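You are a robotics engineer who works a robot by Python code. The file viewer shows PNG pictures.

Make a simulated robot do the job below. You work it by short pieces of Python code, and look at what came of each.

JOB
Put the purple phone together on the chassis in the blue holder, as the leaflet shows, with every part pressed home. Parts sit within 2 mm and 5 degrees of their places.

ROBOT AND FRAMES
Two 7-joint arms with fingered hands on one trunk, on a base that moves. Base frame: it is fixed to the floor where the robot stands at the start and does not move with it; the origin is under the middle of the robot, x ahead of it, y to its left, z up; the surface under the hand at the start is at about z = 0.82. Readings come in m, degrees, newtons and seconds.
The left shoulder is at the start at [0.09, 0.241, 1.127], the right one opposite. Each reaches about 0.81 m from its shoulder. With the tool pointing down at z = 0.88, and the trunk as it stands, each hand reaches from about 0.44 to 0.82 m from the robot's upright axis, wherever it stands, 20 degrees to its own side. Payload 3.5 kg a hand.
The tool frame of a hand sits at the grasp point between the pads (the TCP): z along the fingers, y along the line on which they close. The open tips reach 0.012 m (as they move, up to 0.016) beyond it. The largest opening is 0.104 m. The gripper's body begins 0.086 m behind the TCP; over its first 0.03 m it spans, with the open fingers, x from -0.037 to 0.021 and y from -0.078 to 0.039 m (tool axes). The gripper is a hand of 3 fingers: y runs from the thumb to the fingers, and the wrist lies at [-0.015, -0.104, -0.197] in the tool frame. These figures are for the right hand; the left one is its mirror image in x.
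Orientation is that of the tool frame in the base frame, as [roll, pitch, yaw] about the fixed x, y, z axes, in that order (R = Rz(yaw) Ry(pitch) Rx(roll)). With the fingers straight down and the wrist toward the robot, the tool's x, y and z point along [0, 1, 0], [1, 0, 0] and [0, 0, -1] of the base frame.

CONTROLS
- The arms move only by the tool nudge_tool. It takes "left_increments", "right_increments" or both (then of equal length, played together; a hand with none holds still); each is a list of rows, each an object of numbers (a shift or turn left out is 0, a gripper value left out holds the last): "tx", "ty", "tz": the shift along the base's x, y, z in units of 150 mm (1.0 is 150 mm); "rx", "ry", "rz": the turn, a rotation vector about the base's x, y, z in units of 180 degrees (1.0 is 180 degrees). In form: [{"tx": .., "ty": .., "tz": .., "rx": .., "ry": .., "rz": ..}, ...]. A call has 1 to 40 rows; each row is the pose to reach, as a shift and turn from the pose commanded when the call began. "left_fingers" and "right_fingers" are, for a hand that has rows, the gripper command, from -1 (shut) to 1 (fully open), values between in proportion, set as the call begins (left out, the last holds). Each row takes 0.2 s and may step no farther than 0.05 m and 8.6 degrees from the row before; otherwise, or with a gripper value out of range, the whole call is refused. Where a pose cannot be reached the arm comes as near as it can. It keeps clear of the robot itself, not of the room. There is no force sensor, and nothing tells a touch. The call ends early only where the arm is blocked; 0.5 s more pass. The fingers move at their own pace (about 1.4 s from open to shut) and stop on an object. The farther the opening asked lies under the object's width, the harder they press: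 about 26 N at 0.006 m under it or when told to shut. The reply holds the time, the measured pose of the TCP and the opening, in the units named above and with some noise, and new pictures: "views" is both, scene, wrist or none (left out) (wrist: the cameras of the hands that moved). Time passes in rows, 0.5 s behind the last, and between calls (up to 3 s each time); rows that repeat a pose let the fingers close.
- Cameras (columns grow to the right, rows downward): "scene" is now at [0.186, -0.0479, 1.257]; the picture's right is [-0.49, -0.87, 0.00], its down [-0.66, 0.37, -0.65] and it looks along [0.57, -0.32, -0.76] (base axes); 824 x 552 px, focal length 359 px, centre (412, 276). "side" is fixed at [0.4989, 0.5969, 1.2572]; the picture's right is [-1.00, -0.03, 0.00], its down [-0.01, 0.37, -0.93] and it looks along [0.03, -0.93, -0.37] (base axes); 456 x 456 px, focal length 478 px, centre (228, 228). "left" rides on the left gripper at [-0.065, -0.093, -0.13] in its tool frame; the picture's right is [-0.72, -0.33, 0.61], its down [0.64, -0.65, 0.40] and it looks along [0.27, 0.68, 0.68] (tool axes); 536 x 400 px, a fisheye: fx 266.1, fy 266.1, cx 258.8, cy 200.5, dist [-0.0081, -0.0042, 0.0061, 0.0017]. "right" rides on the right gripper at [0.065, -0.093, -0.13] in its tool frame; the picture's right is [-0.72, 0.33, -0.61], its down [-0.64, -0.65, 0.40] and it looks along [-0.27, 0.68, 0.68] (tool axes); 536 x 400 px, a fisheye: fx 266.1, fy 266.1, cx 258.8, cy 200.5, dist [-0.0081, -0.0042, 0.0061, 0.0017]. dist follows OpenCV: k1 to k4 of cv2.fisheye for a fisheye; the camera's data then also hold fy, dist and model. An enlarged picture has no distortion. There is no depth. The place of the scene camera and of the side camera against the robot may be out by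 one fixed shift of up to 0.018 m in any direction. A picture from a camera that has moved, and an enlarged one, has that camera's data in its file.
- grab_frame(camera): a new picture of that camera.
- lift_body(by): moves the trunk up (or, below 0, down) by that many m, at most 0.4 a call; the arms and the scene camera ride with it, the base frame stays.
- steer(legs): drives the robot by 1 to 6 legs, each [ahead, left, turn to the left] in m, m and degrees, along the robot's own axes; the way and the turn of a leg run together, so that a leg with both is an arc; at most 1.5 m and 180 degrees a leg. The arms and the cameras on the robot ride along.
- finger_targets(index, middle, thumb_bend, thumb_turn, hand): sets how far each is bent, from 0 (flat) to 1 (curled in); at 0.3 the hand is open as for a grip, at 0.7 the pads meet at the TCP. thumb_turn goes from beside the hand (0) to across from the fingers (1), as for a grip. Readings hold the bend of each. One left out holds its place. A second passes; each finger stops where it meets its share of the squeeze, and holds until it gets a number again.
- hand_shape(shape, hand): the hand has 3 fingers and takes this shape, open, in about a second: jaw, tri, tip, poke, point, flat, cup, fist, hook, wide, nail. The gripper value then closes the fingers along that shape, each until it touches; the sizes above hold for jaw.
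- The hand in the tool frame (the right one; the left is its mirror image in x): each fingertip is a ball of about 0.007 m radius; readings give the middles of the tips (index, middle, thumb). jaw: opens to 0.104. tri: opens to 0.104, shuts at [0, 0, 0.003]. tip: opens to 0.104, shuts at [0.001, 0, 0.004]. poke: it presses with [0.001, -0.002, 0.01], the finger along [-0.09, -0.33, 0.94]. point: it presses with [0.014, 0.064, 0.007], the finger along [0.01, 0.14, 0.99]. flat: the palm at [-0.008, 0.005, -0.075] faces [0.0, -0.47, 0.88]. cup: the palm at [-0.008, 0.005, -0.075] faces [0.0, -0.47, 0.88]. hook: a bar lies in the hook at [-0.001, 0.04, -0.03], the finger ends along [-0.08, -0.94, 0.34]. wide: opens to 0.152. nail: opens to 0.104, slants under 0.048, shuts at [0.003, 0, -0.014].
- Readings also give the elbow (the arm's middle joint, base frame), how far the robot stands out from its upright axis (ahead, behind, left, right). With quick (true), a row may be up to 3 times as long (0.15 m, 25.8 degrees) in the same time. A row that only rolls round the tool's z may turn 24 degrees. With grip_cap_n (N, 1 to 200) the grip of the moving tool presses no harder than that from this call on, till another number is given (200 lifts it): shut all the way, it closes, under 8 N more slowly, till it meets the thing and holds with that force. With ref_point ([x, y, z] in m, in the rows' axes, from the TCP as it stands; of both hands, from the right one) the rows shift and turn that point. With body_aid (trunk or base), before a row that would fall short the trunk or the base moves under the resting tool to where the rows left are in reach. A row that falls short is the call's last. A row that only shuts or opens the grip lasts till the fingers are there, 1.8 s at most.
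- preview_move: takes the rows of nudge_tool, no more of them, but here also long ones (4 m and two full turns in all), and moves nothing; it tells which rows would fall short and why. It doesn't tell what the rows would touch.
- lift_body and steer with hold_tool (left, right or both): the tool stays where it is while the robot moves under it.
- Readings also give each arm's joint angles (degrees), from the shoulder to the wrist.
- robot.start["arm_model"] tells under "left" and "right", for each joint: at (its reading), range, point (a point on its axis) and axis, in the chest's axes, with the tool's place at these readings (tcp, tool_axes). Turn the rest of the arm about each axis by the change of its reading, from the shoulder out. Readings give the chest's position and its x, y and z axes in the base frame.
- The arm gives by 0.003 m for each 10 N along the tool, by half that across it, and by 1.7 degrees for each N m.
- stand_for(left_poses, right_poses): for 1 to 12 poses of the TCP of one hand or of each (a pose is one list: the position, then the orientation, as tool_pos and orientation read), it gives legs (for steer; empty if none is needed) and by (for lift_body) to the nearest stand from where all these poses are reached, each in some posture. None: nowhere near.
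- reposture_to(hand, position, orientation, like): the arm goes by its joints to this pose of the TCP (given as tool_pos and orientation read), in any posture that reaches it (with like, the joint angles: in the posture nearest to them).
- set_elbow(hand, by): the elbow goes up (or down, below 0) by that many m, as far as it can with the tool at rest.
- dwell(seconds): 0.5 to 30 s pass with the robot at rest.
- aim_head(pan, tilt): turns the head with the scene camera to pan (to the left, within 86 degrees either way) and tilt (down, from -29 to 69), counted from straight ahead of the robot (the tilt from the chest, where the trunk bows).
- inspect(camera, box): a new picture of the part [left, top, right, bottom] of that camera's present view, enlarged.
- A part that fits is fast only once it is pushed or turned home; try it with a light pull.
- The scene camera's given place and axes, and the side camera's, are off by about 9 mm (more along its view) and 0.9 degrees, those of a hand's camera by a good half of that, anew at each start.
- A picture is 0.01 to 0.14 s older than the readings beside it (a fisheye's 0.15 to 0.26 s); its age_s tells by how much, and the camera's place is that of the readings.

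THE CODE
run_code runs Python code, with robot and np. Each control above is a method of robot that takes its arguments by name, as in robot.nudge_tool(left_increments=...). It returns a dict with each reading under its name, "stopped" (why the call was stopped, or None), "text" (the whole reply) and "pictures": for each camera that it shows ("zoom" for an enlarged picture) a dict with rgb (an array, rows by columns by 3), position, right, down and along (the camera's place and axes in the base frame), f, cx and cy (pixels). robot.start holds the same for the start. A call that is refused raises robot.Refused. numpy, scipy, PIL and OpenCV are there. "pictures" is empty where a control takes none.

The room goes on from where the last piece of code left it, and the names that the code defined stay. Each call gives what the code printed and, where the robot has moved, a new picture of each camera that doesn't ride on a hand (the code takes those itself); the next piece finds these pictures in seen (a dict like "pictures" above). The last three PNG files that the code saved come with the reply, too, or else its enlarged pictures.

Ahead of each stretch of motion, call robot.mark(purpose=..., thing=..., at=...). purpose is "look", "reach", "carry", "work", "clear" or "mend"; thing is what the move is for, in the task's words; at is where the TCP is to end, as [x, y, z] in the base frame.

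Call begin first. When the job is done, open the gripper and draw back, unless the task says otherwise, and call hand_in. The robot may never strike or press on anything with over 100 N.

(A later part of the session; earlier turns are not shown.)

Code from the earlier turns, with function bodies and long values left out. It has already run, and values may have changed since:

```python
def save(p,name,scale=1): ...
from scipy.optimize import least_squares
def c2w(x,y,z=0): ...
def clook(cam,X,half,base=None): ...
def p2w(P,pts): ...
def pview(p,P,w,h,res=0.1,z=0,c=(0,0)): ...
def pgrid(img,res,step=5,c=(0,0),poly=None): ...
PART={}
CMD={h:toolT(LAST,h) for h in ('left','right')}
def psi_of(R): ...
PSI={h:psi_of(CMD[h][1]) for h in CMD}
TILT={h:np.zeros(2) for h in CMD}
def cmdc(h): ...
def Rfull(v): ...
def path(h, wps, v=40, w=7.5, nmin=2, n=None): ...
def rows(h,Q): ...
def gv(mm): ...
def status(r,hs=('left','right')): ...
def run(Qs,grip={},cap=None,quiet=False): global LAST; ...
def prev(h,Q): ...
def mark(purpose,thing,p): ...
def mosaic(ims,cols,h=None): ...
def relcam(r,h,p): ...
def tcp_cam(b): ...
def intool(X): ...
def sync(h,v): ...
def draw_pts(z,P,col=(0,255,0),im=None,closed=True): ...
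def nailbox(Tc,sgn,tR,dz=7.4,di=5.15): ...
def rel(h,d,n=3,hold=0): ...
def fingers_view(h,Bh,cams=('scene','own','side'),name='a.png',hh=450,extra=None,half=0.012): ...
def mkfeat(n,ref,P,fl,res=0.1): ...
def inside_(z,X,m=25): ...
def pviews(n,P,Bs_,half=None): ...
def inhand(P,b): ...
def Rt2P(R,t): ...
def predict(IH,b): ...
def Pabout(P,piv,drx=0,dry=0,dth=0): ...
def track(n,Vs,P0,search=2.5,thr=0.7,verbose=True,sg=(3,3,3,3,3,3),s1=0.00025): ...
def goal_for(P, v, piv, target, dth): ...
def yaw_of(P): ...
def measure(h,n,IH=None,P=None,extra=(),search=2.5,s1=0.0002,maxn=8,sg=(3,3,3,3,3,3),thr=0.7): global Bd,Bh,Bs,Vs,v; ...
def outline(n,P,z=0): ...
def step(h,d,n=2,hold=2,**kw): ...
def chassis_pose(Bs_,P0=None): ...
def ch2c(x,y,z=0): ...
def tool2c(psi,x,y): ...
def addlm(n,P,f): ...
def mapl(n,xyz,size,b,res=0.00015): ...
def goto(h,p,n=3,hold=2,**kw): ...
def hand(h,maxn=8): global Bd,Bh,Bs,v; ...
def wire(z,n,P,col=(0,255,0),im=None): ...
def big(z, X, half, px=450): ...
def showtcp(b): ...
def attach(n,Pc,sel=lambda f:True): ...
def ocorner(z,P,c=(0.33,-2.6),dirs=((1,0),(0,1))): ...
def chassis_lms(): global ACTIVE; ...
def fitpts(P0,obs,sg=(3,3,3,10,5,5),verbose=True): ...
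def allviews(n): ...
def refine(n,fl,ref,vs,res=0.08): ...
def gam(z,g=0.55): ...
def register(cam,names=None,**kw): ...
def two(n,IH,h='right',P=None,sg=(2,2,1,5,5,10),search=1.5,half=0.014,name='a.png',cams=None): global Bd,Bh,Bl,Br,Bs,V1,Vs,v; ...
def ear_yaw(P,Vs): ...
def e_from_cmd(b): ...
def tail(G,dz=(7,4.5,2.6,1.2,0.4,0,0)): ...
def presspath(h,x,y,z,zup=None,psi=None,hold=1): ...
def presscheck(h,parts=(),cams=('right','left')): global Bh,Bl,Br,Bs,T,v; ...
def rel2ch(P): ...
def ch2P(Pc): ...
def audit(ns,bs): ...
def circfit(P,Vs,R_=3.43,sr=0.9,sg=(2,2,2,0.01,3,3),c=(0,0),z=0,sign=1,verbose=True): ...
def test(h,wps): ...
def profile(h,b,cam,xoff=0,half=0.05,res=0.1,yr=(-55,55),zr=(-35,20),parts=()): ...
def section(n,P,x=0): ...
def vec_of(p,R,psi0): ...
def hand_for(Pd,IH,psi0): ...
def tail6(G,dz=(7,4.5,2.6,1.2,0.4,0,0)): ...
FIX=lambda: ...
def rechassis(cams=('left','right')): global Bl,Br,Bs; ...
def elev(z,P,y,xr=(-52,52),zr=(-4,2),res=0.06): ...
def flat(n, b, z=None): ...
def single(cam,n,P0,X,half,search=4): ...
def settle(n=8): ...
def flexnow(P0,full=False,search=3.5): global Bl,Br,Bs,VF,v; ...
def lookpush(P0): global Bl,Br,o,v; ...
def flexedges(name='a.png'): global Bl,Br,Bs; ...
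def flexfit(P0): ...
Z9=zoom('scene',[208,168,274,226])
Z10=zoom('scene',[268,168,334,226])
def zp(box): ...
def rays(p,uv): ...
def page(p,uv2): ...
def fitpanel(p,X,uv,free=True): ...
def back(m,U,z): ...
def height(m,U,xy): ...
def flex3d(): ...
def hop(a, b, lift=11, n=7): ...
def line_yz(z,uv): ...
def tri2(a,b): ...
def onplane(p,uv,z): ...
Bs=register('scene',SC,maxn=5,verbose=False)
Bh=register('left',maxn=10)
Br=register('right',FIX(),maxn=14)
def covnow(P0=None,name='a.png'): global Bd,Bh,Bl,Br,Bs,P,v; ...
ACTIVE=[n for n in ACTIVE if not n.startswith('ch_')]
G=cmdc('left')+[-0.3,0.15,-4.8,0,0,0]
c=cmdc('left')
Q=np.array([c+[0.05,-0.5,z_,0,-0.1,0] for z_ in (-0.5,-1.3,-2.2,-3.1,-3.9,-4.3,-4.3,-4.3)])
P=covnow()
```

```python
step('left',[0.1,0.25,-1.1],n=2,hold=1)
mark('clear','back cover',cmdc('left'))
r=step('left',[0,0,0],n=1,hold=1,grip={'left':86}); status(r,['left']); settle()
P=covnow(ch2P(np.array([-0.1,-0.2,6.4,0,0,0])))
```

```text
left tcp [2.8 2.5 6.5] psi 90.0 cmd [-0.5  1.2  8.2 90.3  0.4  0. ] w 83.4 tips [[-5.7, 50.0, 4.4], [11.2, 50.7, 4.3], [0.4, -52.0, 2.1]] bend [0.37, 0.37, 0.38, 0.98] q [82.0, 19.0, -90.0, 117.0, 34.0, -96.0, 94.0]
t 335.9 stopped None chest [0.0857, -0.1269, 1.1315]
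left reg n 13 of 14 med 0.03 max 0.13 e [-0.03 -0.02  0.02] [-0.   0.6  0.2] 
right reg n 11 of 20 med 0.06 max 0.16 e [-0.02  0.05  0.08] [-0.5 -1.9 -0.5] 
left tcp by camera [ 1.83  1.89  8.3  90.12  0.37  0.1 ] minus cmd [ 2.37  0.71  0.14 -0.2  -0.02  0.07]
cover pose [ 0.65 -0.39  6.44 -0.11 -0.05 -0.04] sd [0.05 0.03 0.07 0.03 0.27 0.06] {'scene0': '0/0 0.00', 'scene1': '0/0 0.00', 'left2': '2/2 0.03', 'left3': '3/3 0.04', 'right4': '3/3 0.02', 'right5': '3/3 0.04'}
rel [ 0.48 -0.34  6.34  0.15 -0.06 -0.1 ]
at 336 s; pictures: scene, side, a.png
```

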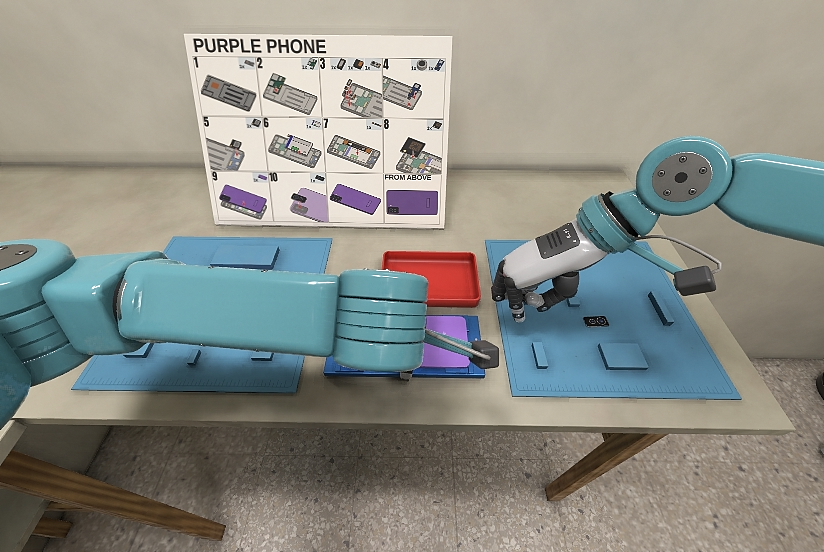

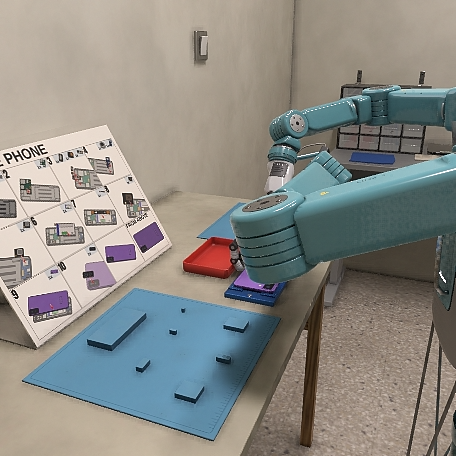

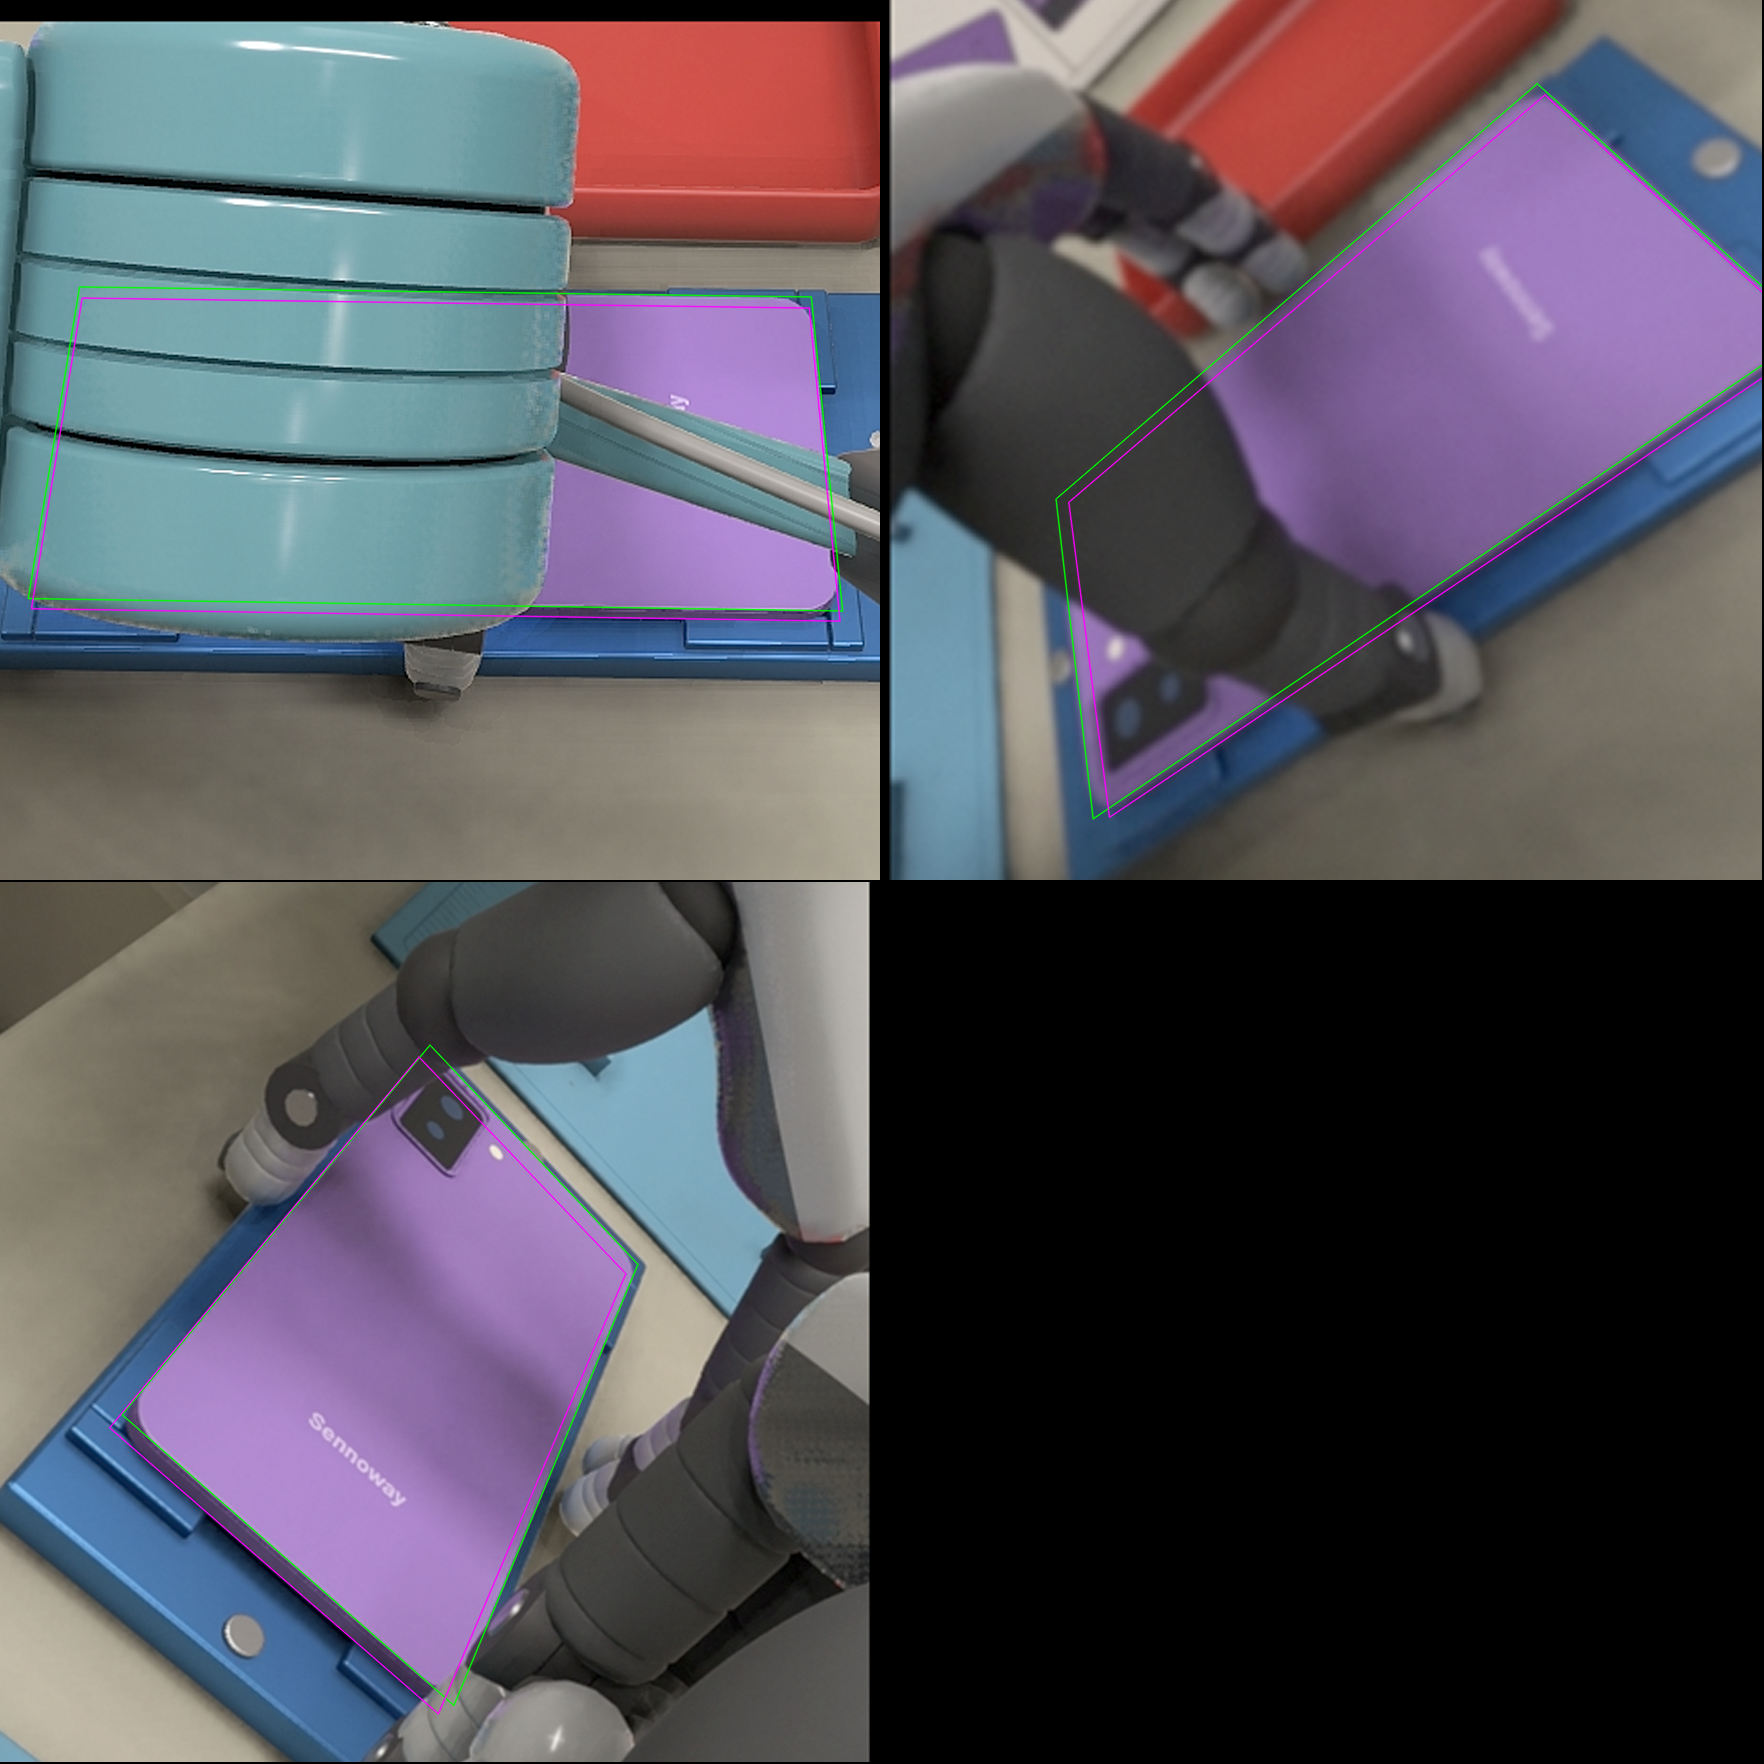

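```python
PCs=P.copy()
cl=cmdc('left'); cr=cmdc('right')
Gl=np.array([-165,0,48,0,0,0])
Ql=np.r_[[cl+[0,0,d,0,0,0] for d in (3,10,20)]]
sv=(CMD['left'],PSI['left'],TILT['left'].copy()); sync('left',Ql[-1])
Ql=np.r_[Ql,path('left',[[-25,0,44,82,0,0],[-110,0,52,42,0,0],Gl],v=28,w=7,n=17)]
CMD['left'],PSI['left'],TILT['left']=sv
Gr=np.array([1.5,2.7,7.6,180,0,0])
Qr=np.r_[[cr]*10,path('right',[[60,8,38,180,0,0],Gr+[0,0,16,0,0,0]],v=28,n=9),tail6(Gr,(12,8.5,5.5,3,1.2,0.2,0,0))]
n=min(len(Ql),len(Qr)); print((Qr[:n,0]-Ql[:n,0]).round(0),Ql[:,3].round(0)); prev('left',Ql); prev('right',Qr)
mark('work','back cover',Gr)
run({'left':Ql,'right':Qr}); settle()
P=covnow(PCs); v=showtcp(Br)
```

```text
[151. 151. 151. 155. 169. 184. 199. 213. 226. 238. 244. 238. 226. 214. 201. 188. 174. 166. 165. 166.] [90. 90. 90. 89. 84. 78. 72. 66. 60. 54. 48. 42. 36. 30. 24. 18. 12.  6.  2. -0.]
every row is in reach
left fingertips at the last pose, as now bent (base frame): [[0.496, -0.132, 0.876], [0.511, -0.139, 0.876], [0.536, -0.038, 0.878]]
every row is in reach
right fingertips at the last pose, as now bent (base frame): [[0.462, -0.241, 0.837], [0.472, -0.248, 0.887], [0.457, -0.243, 0.881]]
left tcp [-162.6   -1.2   47.1] psi 0.1 cmd [-165.   -0.   48.   -0.    0.    0.] w 83.0 tips [[-5.7, 50.0, 4.4], [11.8, 50.4, 4.5], [0.4, -52.0, 2.1]] bend [0.37, 0.37, 0.38, 0.98] q [88.0, 56.0, -82.0, 105.0, 109.0, -62.0, -49.0]
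right tcp [-0.2  3.8 15. ] psi 180.1 cmd [  1.5   2.7   7.6 180.    0.    0. ] w 0.0 tips [[1.7, -1.7, 2.9], [-8.8, -2.8, -46.7], [5.8, -2.7, -40.4]] bend [0.71, 0.93, 1.0, 1.0] q [95.0, 25.0, -97.0, 97.0, 97.0, -45.0, -23.0]
t 341.5 stopped None chest [0.0855, -0.1267, 1.1321]
left reg n 17 of 23 med 0.08 max 0.23 e [ 0.01 -0.03  0.02] [-1.   0.6  0.6] 
right reg n 9 of 12 med 0.05 max 0.12 e [-0.1  -0.   -0.14] [ 0.  -1.1  0.1] 
left tcp by camera [-162.52    0.73   48.29    0.06    0.14    0.14] minus cmd [2.48 0.73 0.29 0.06 0.14 0.14]
cover pose [ 0.47 -0.32  6.43 -0.1   0.04 -0.05] sd [0.02 0.03 0.06 0.02 0.25 0.05] {'scene0': '3/3 0.03', 'scene1': '3/3 0.06', 'left2': '3/3 0.02', 'left3': '2/2 0.04', 'right4': '3/3 0.01', 'right5': '3/3 0.02'}
rel [ 0.31 -0.27  6.33  0.16  0.03 -0.11]
right tcp by camera [ -0.1    3.5   17.39 180.15   0.08   0.3 ] minus cmd [-1.6   0.8   9.79  0.15  0.08  0.3 ]
at 342 s; pictures: scene, side, a.png
```

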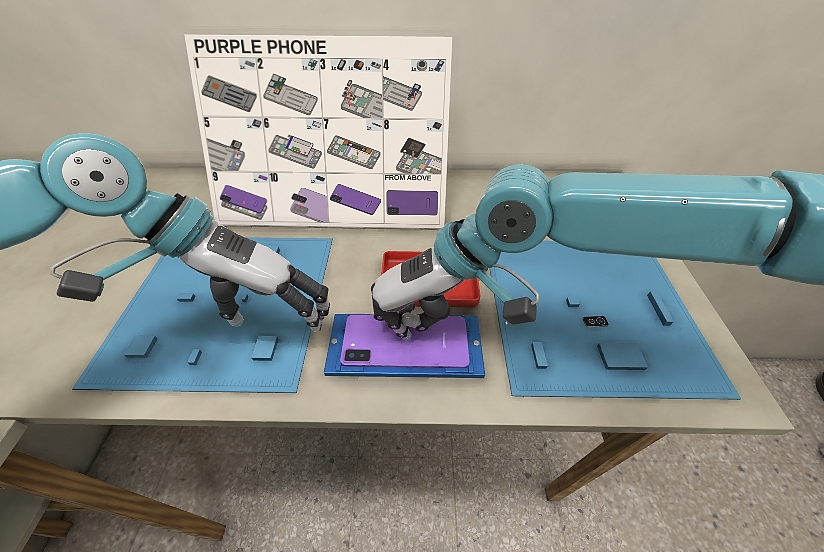

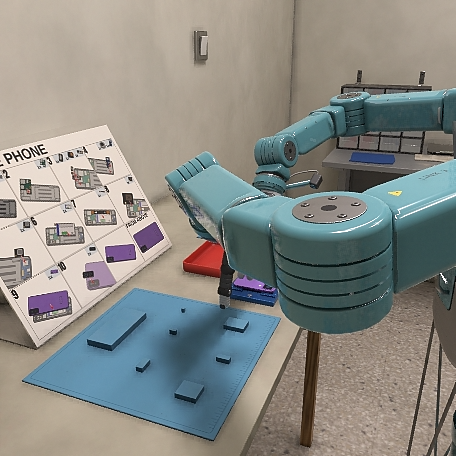

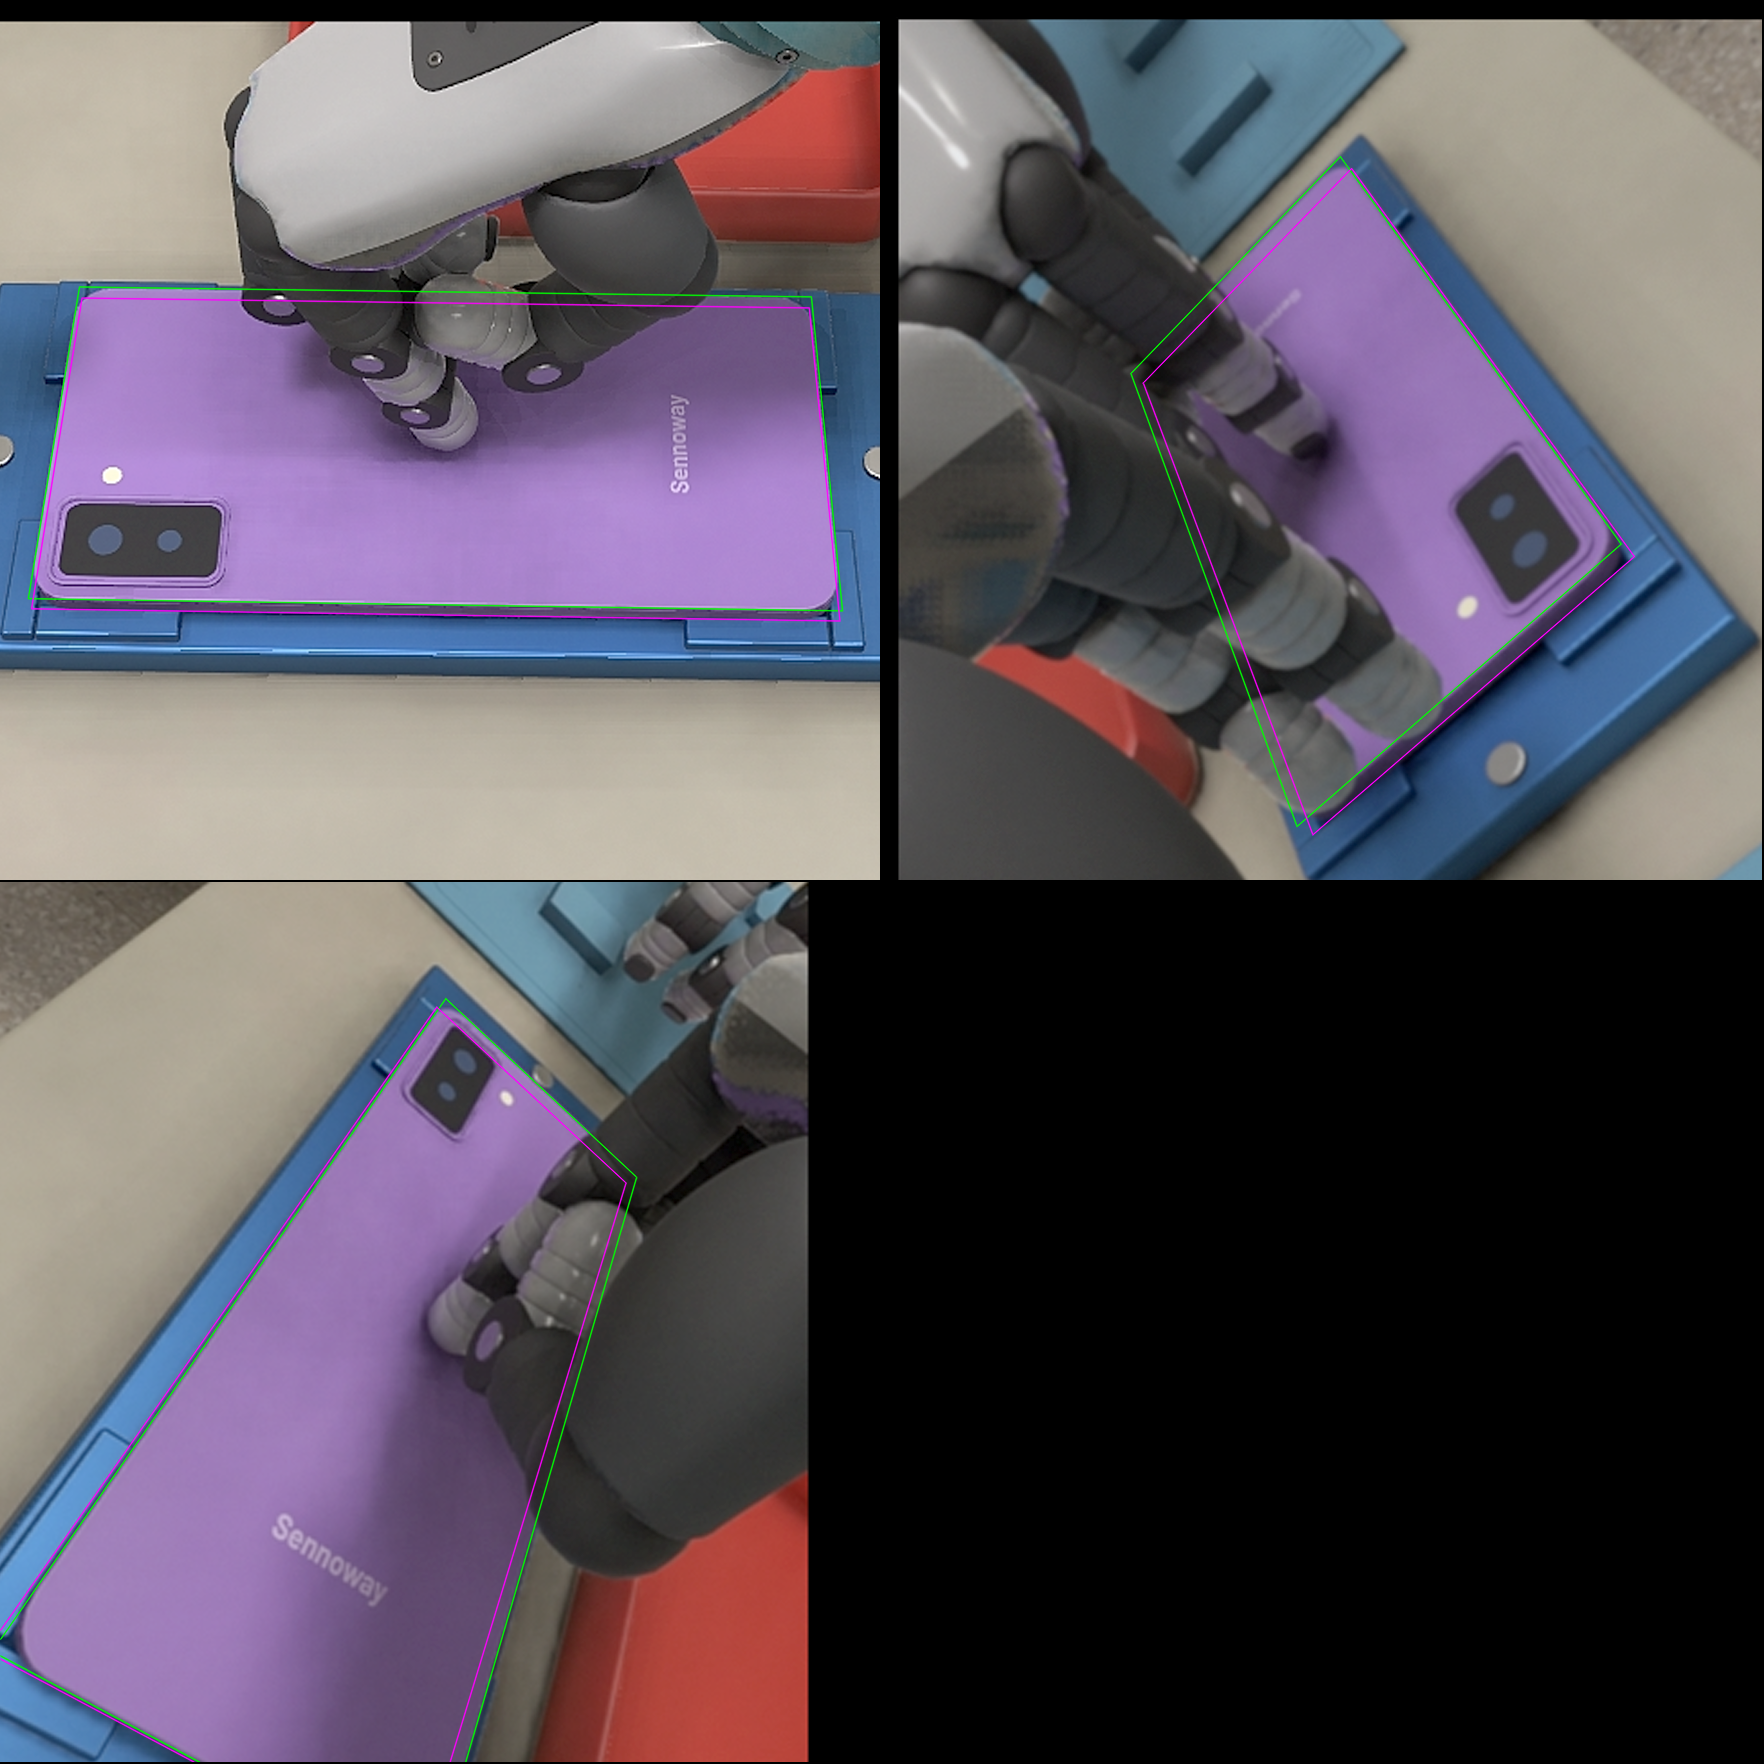

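```python
save(Z9,'a.png',2); save(Z10,'b.png',2)
vl=allviews('lens'); print(PART['lens'],[v_['cam'] for v_ in vl])
PL=PART['lens']['P']
ims=[pgrid(gam(dict(rgb=pview(v_,PL,44,28,0.08)),0.55)['rgb'],0.08,5,poly=[(-16.5,-8.7),(16.5,-8.7),(16.5,8.7),(-16.5,8.7)]) for v_ in vl]
zz=clook('scene',p2w(P,[-62,-25,0])[0],0.026,Bs); ims.append(pgrid(gam(dict(rgb=pview(zz,P,44,28,0.08,c=(-61.6,-25.3))),0.7)['rgb'],0.08,5,c=(-61.6,-25.3)))
save(mosaic(ims,3),'c.png')
```

```text
{'P': array([273.8213,  42.0781,  -7.1   , 184.    ,   0.    ,   0.    ]), 'w': 33, 'l': 17.4, 't': 2} ['scene', 'right', 'scene', 'left', 'right']
at 342 s; pictures: a.png, b.png, c.png
```

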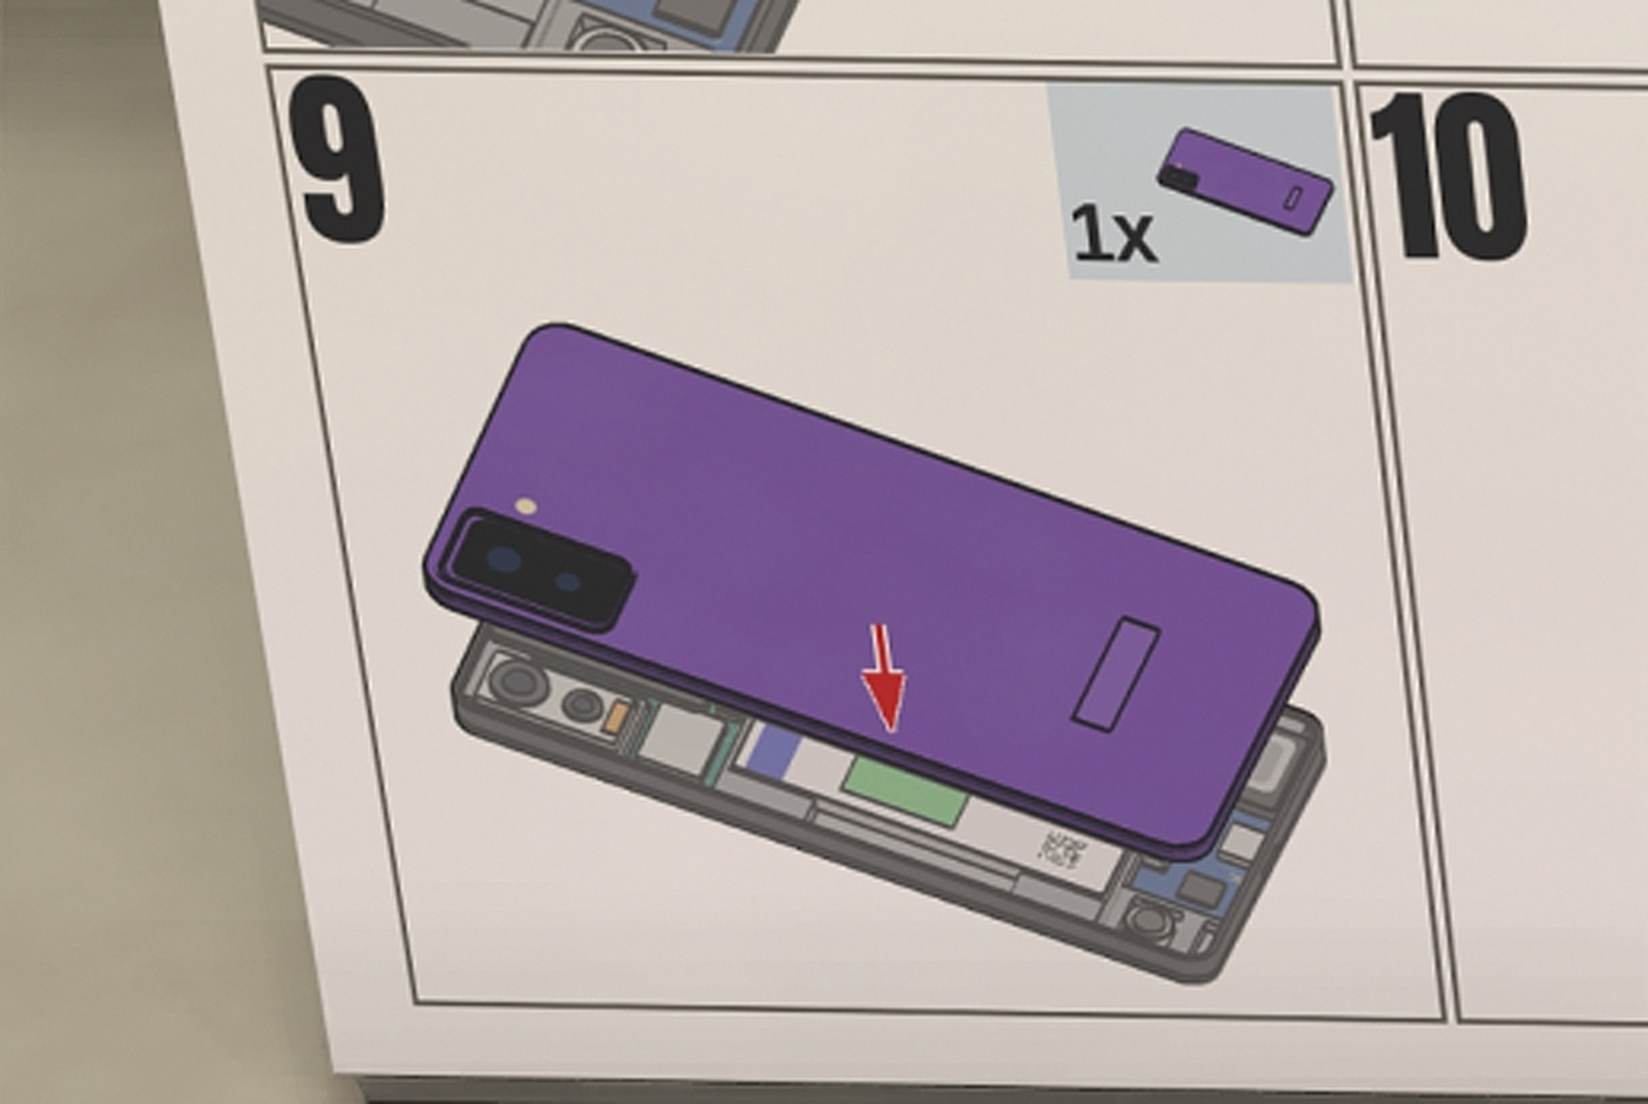

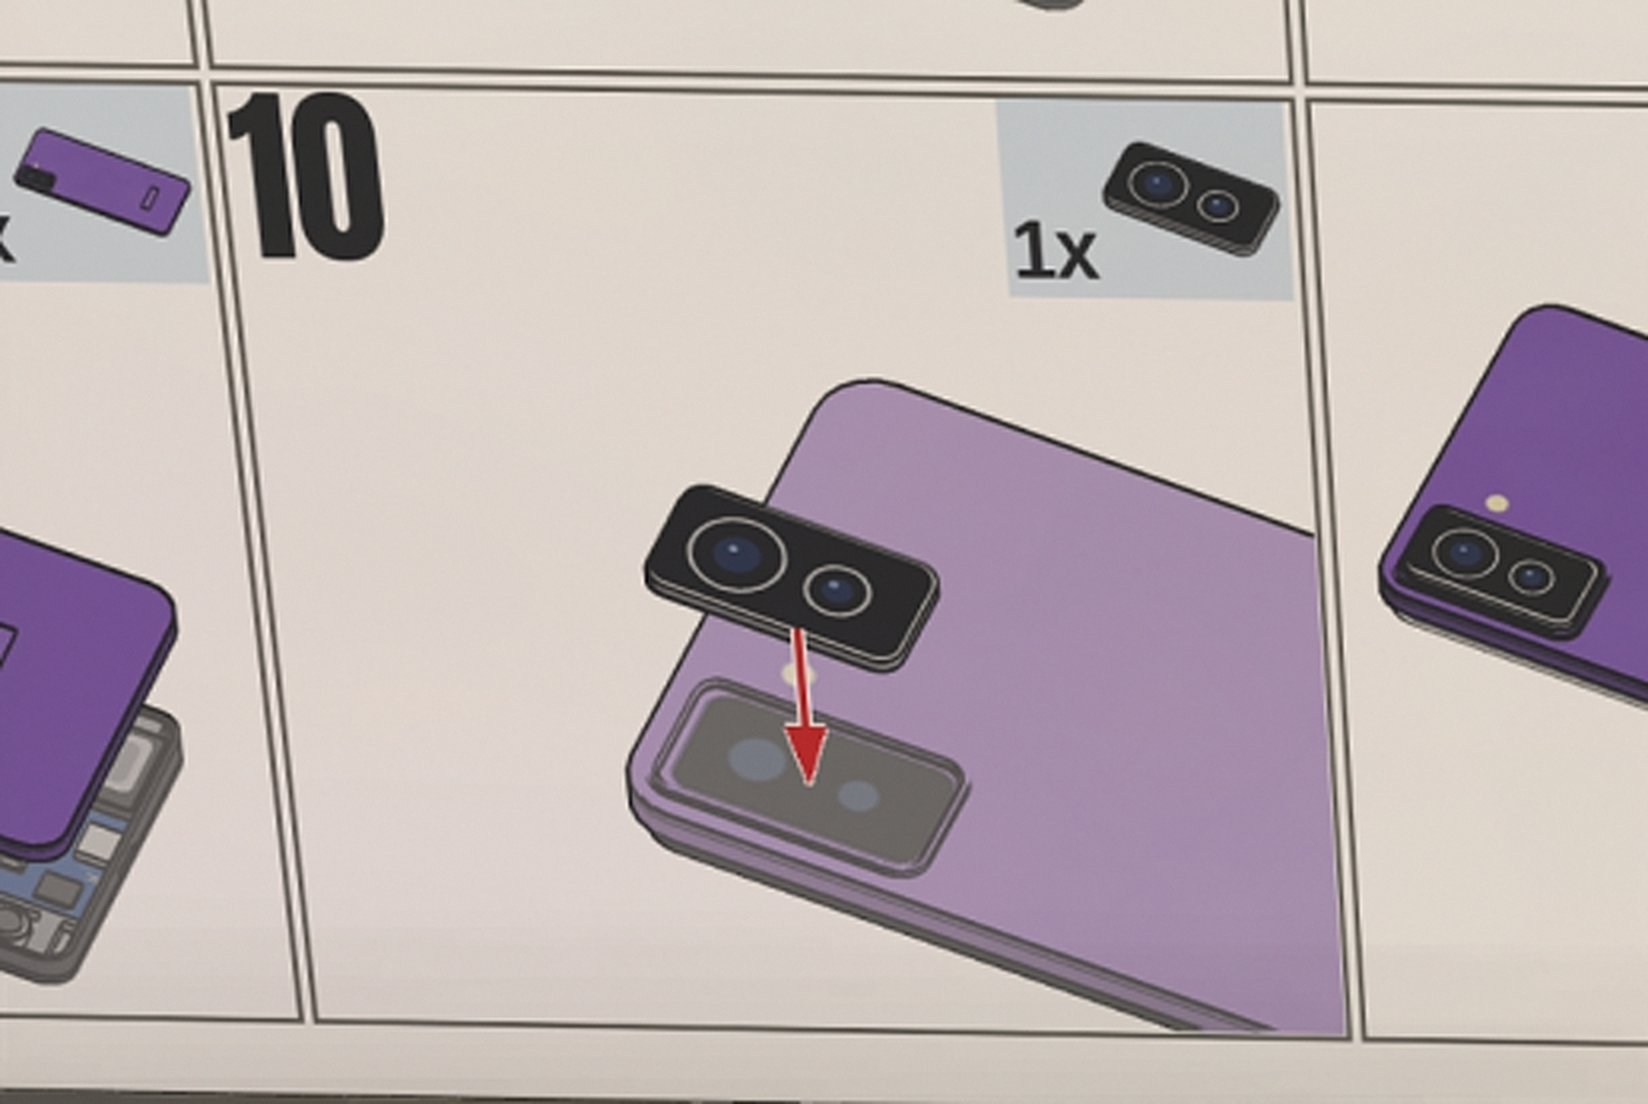

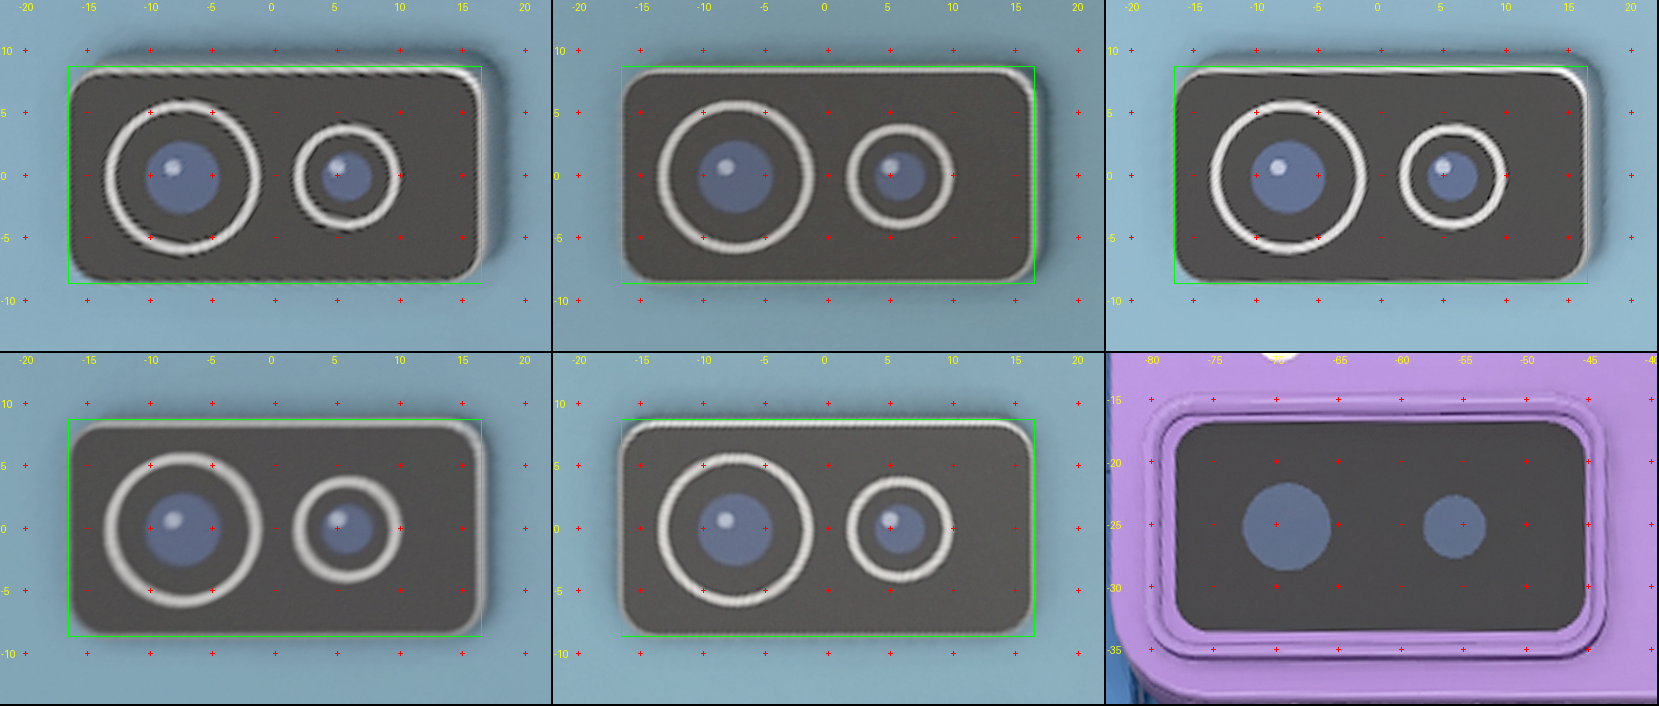

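```python
X9=[(-35.95,-23.6,3.0),(43.4,-18.6,4.15),(65.8,-28.4,3.1),(71.9,-14.1,1.6),(-1.8,-22.9,4.15),(21.9,-22.9,4.15),(-49.2,-25.2,4.0)]
U9=[(681,741),(1064,850),(1151,921),(1203,888),(842,788),(952,826),(618,717)]
U=page(Z9,U9); X=np.array(X9)
def mod9(q,X):
    s,u0,v0=q; a=np.radians(25.07); e=np.radians(47.5); X=np.atleast_2d(np.array(X,float))
    return np.c_[s*(np.cos(a)*X[:,0]+np.sin(a)*X[:,1])+u0, s*(np.sin(e)*(np.sin(a)*X[:,0]-np.cos(a)*X[:,1])-np.cos(e)*X[:,2])+v0]
r_=least_squares(lambda q:(mod9(q,X)-U).ravel(),[0.4,0,0]); print(r_.x,(r_.fun.reshape(-1,2)/r_.x[0]).round(2).tolist())
m9=lambda X:mod9(r_.x,X)
for uv,xy in (((525.5,506),(-69.45,-9.75)),((503.5,559.5),(-69.2,-25.2)),((567.5,581.5),(-55.8,-25.2)),((1116,674),(51.8,0))): print(height(m9,page(Z9,[uv])[0],xy))
fl=[(-7.4,-0.1,0,7.5),(5.8,-0.1,0,10),(-11.6,4,0,5),(-11.6,-4.2,0,5),(-3.2,4,0,5),(-3.2,-4.2,0,5),(8.6,2.8,0,4.5),(8.6,-3,0,4.5)]
fresh=[clook('scene',c2w(*PL[:3]),0.024,Bs)]
print(refine('lens',fl,vl[2],vl+fresh,res=0.06))
PART['lens']['l']=17.2
```

```text
[   0.3654 -242.1781   58.5226] [[0.26, -0.55], [-0.39, -0.29], [-0.18, 0.04], [0.07, 0.2], [0.21, 0.08], [0.4, 0.28], [-0.37, 0.24]]
(np.float64(40.49410714898116), array([0.1699, 0.    ]))
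(np.float64(40.362034354874304), array([0.0309, 0.    ]))
(np.float64(40.49846331116532), array([0.001, 0.   ]))
(np.float64(41.10097602873388), array([0.1346, 0.    ]))
lens pose [273.76  42.06  -7.08 184.    -0.     0.  ] sd [0.02 0.02 0.04 0.04 0.05 0.05] {'scene0': '8/8 0.02', 'right1': '8/8 0.01', 'scene2': '8/8 0.02', 'left3': '8/8 0.04', 'right4': '8/8 0.03', 'scene5': '8/8 0.01'}
[273.7558  42.0572  -7.0787 184.       0.       0.    ]
at 342 s; pictures: 7506_zoom.png
```

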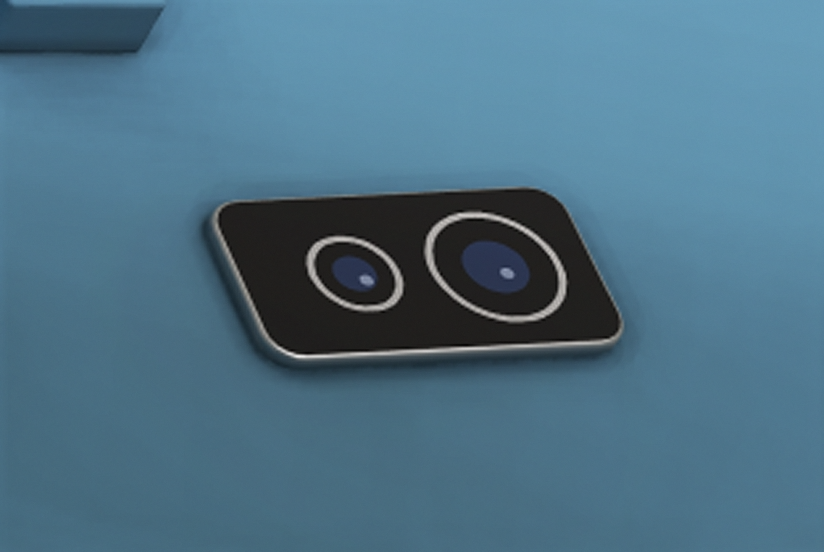

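```python
mark('work','back cover',[-33,-24,8.3])
r=robot.hand_shape(shape='poke',hand='left'); LAST=r
cr=cmdc('right')
def hop2(a,b,lift=13.5):
    n=int(np.ceil(np.linalg.norm((b-a)[:2])/17))+2
    s=np.linspace(0,1,n+1)[1:]; e=s*s*(3-2*s); Q=[a+[0,0,lift*0.35,0,0,0],a+[0,0,lift*0.8,0,0,0]]
    Q+=[a+(b-a)*e_+[0,0,lift*(1+0.2*np.sin(np.pi*s_)),0,0,0] if s_<1 else b+[0,0,lift*0.85,0,0,0] for s_,e_ in zip(s,e)]
    return np.r_[Q,tail6(b,(7.5,4,1.5,0.2,0,0))]
pts=[np.array([x+1.5,y+2.7,8.3,180,0,0]) for x,y in ((-32,-26),(-66,24),(66,24),(66,-24))]
Q=np.r_[hop2(cr,pts[0]),hop2(pts[0],pts[1])]; print(len(Q)); prev('right',Q)
run({'right':Q}); settle()
P=covnow(PCs,name='a.png'); v=showtcp(Br)
```

```text
27
every row is in reach
right fingertips at the last pose, as now bent (base frame): [[0.507, -0.189, 0.838], [0.517, -0.194, 0.888], [0.503, -0.189, 0.882]]
right tcp [-65.9  26.9  15.1] psi 180.1 cmd [-64.5  26.7   8.3 180.    0.    0. ] w 0.0 tips [[3.4, -2.9, 2.0], [-8.8, -2.8, -46.7], [5.8, -2.7, -40.4]] bend [0.71, 0.93, 1.0, 1.0] q [94.0, 11.0, -96.0, 82.0, 100.0, -47.0, -26.0]
t 349.1 stopped None chest [0.0857, -0.1269, 1.1319]
left reg n 17 of 23 med 0.09 max 0.22 e [ 0.   -0.03  0.01] [-0.9  0.6  0.5] 
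right reg n 8 of 11 med 0.04 max 0.07 e [-0.01  0.03 -0.05] [ 0.1 -1.4 -0.2] 
left tcp by camera [-162.44    0.82   48.36    0.07    0.12    0.16] minus cmd [2.56 0.82 0.36 0.07 0.12 0.16]
cover pose [-0.18 -0.3   6.5  -0.06 -0.07 -0.1 ] sd [0.03 0.02 0.05 0.02 0.24 0.05] {'scene0': '3/3 0.06', 'scene1': '3/3 0.06', 'left2': '3/3 0.02', 'left3': '3/3 0.02', 'right4': '3/3 0.05', 'right5': '3/3 0.16'}
rel [-0.34 -0.25  6.4   0.2  -0.07 -0.15]
right tcp by camera [-66.68  26.51  17.19 180.14  -0.07   0.22] minus cmd [-2.18 -0.19  8.89  0.14 -0.07  0.22]
at 349 s; pictures: scene, side, a.png
```

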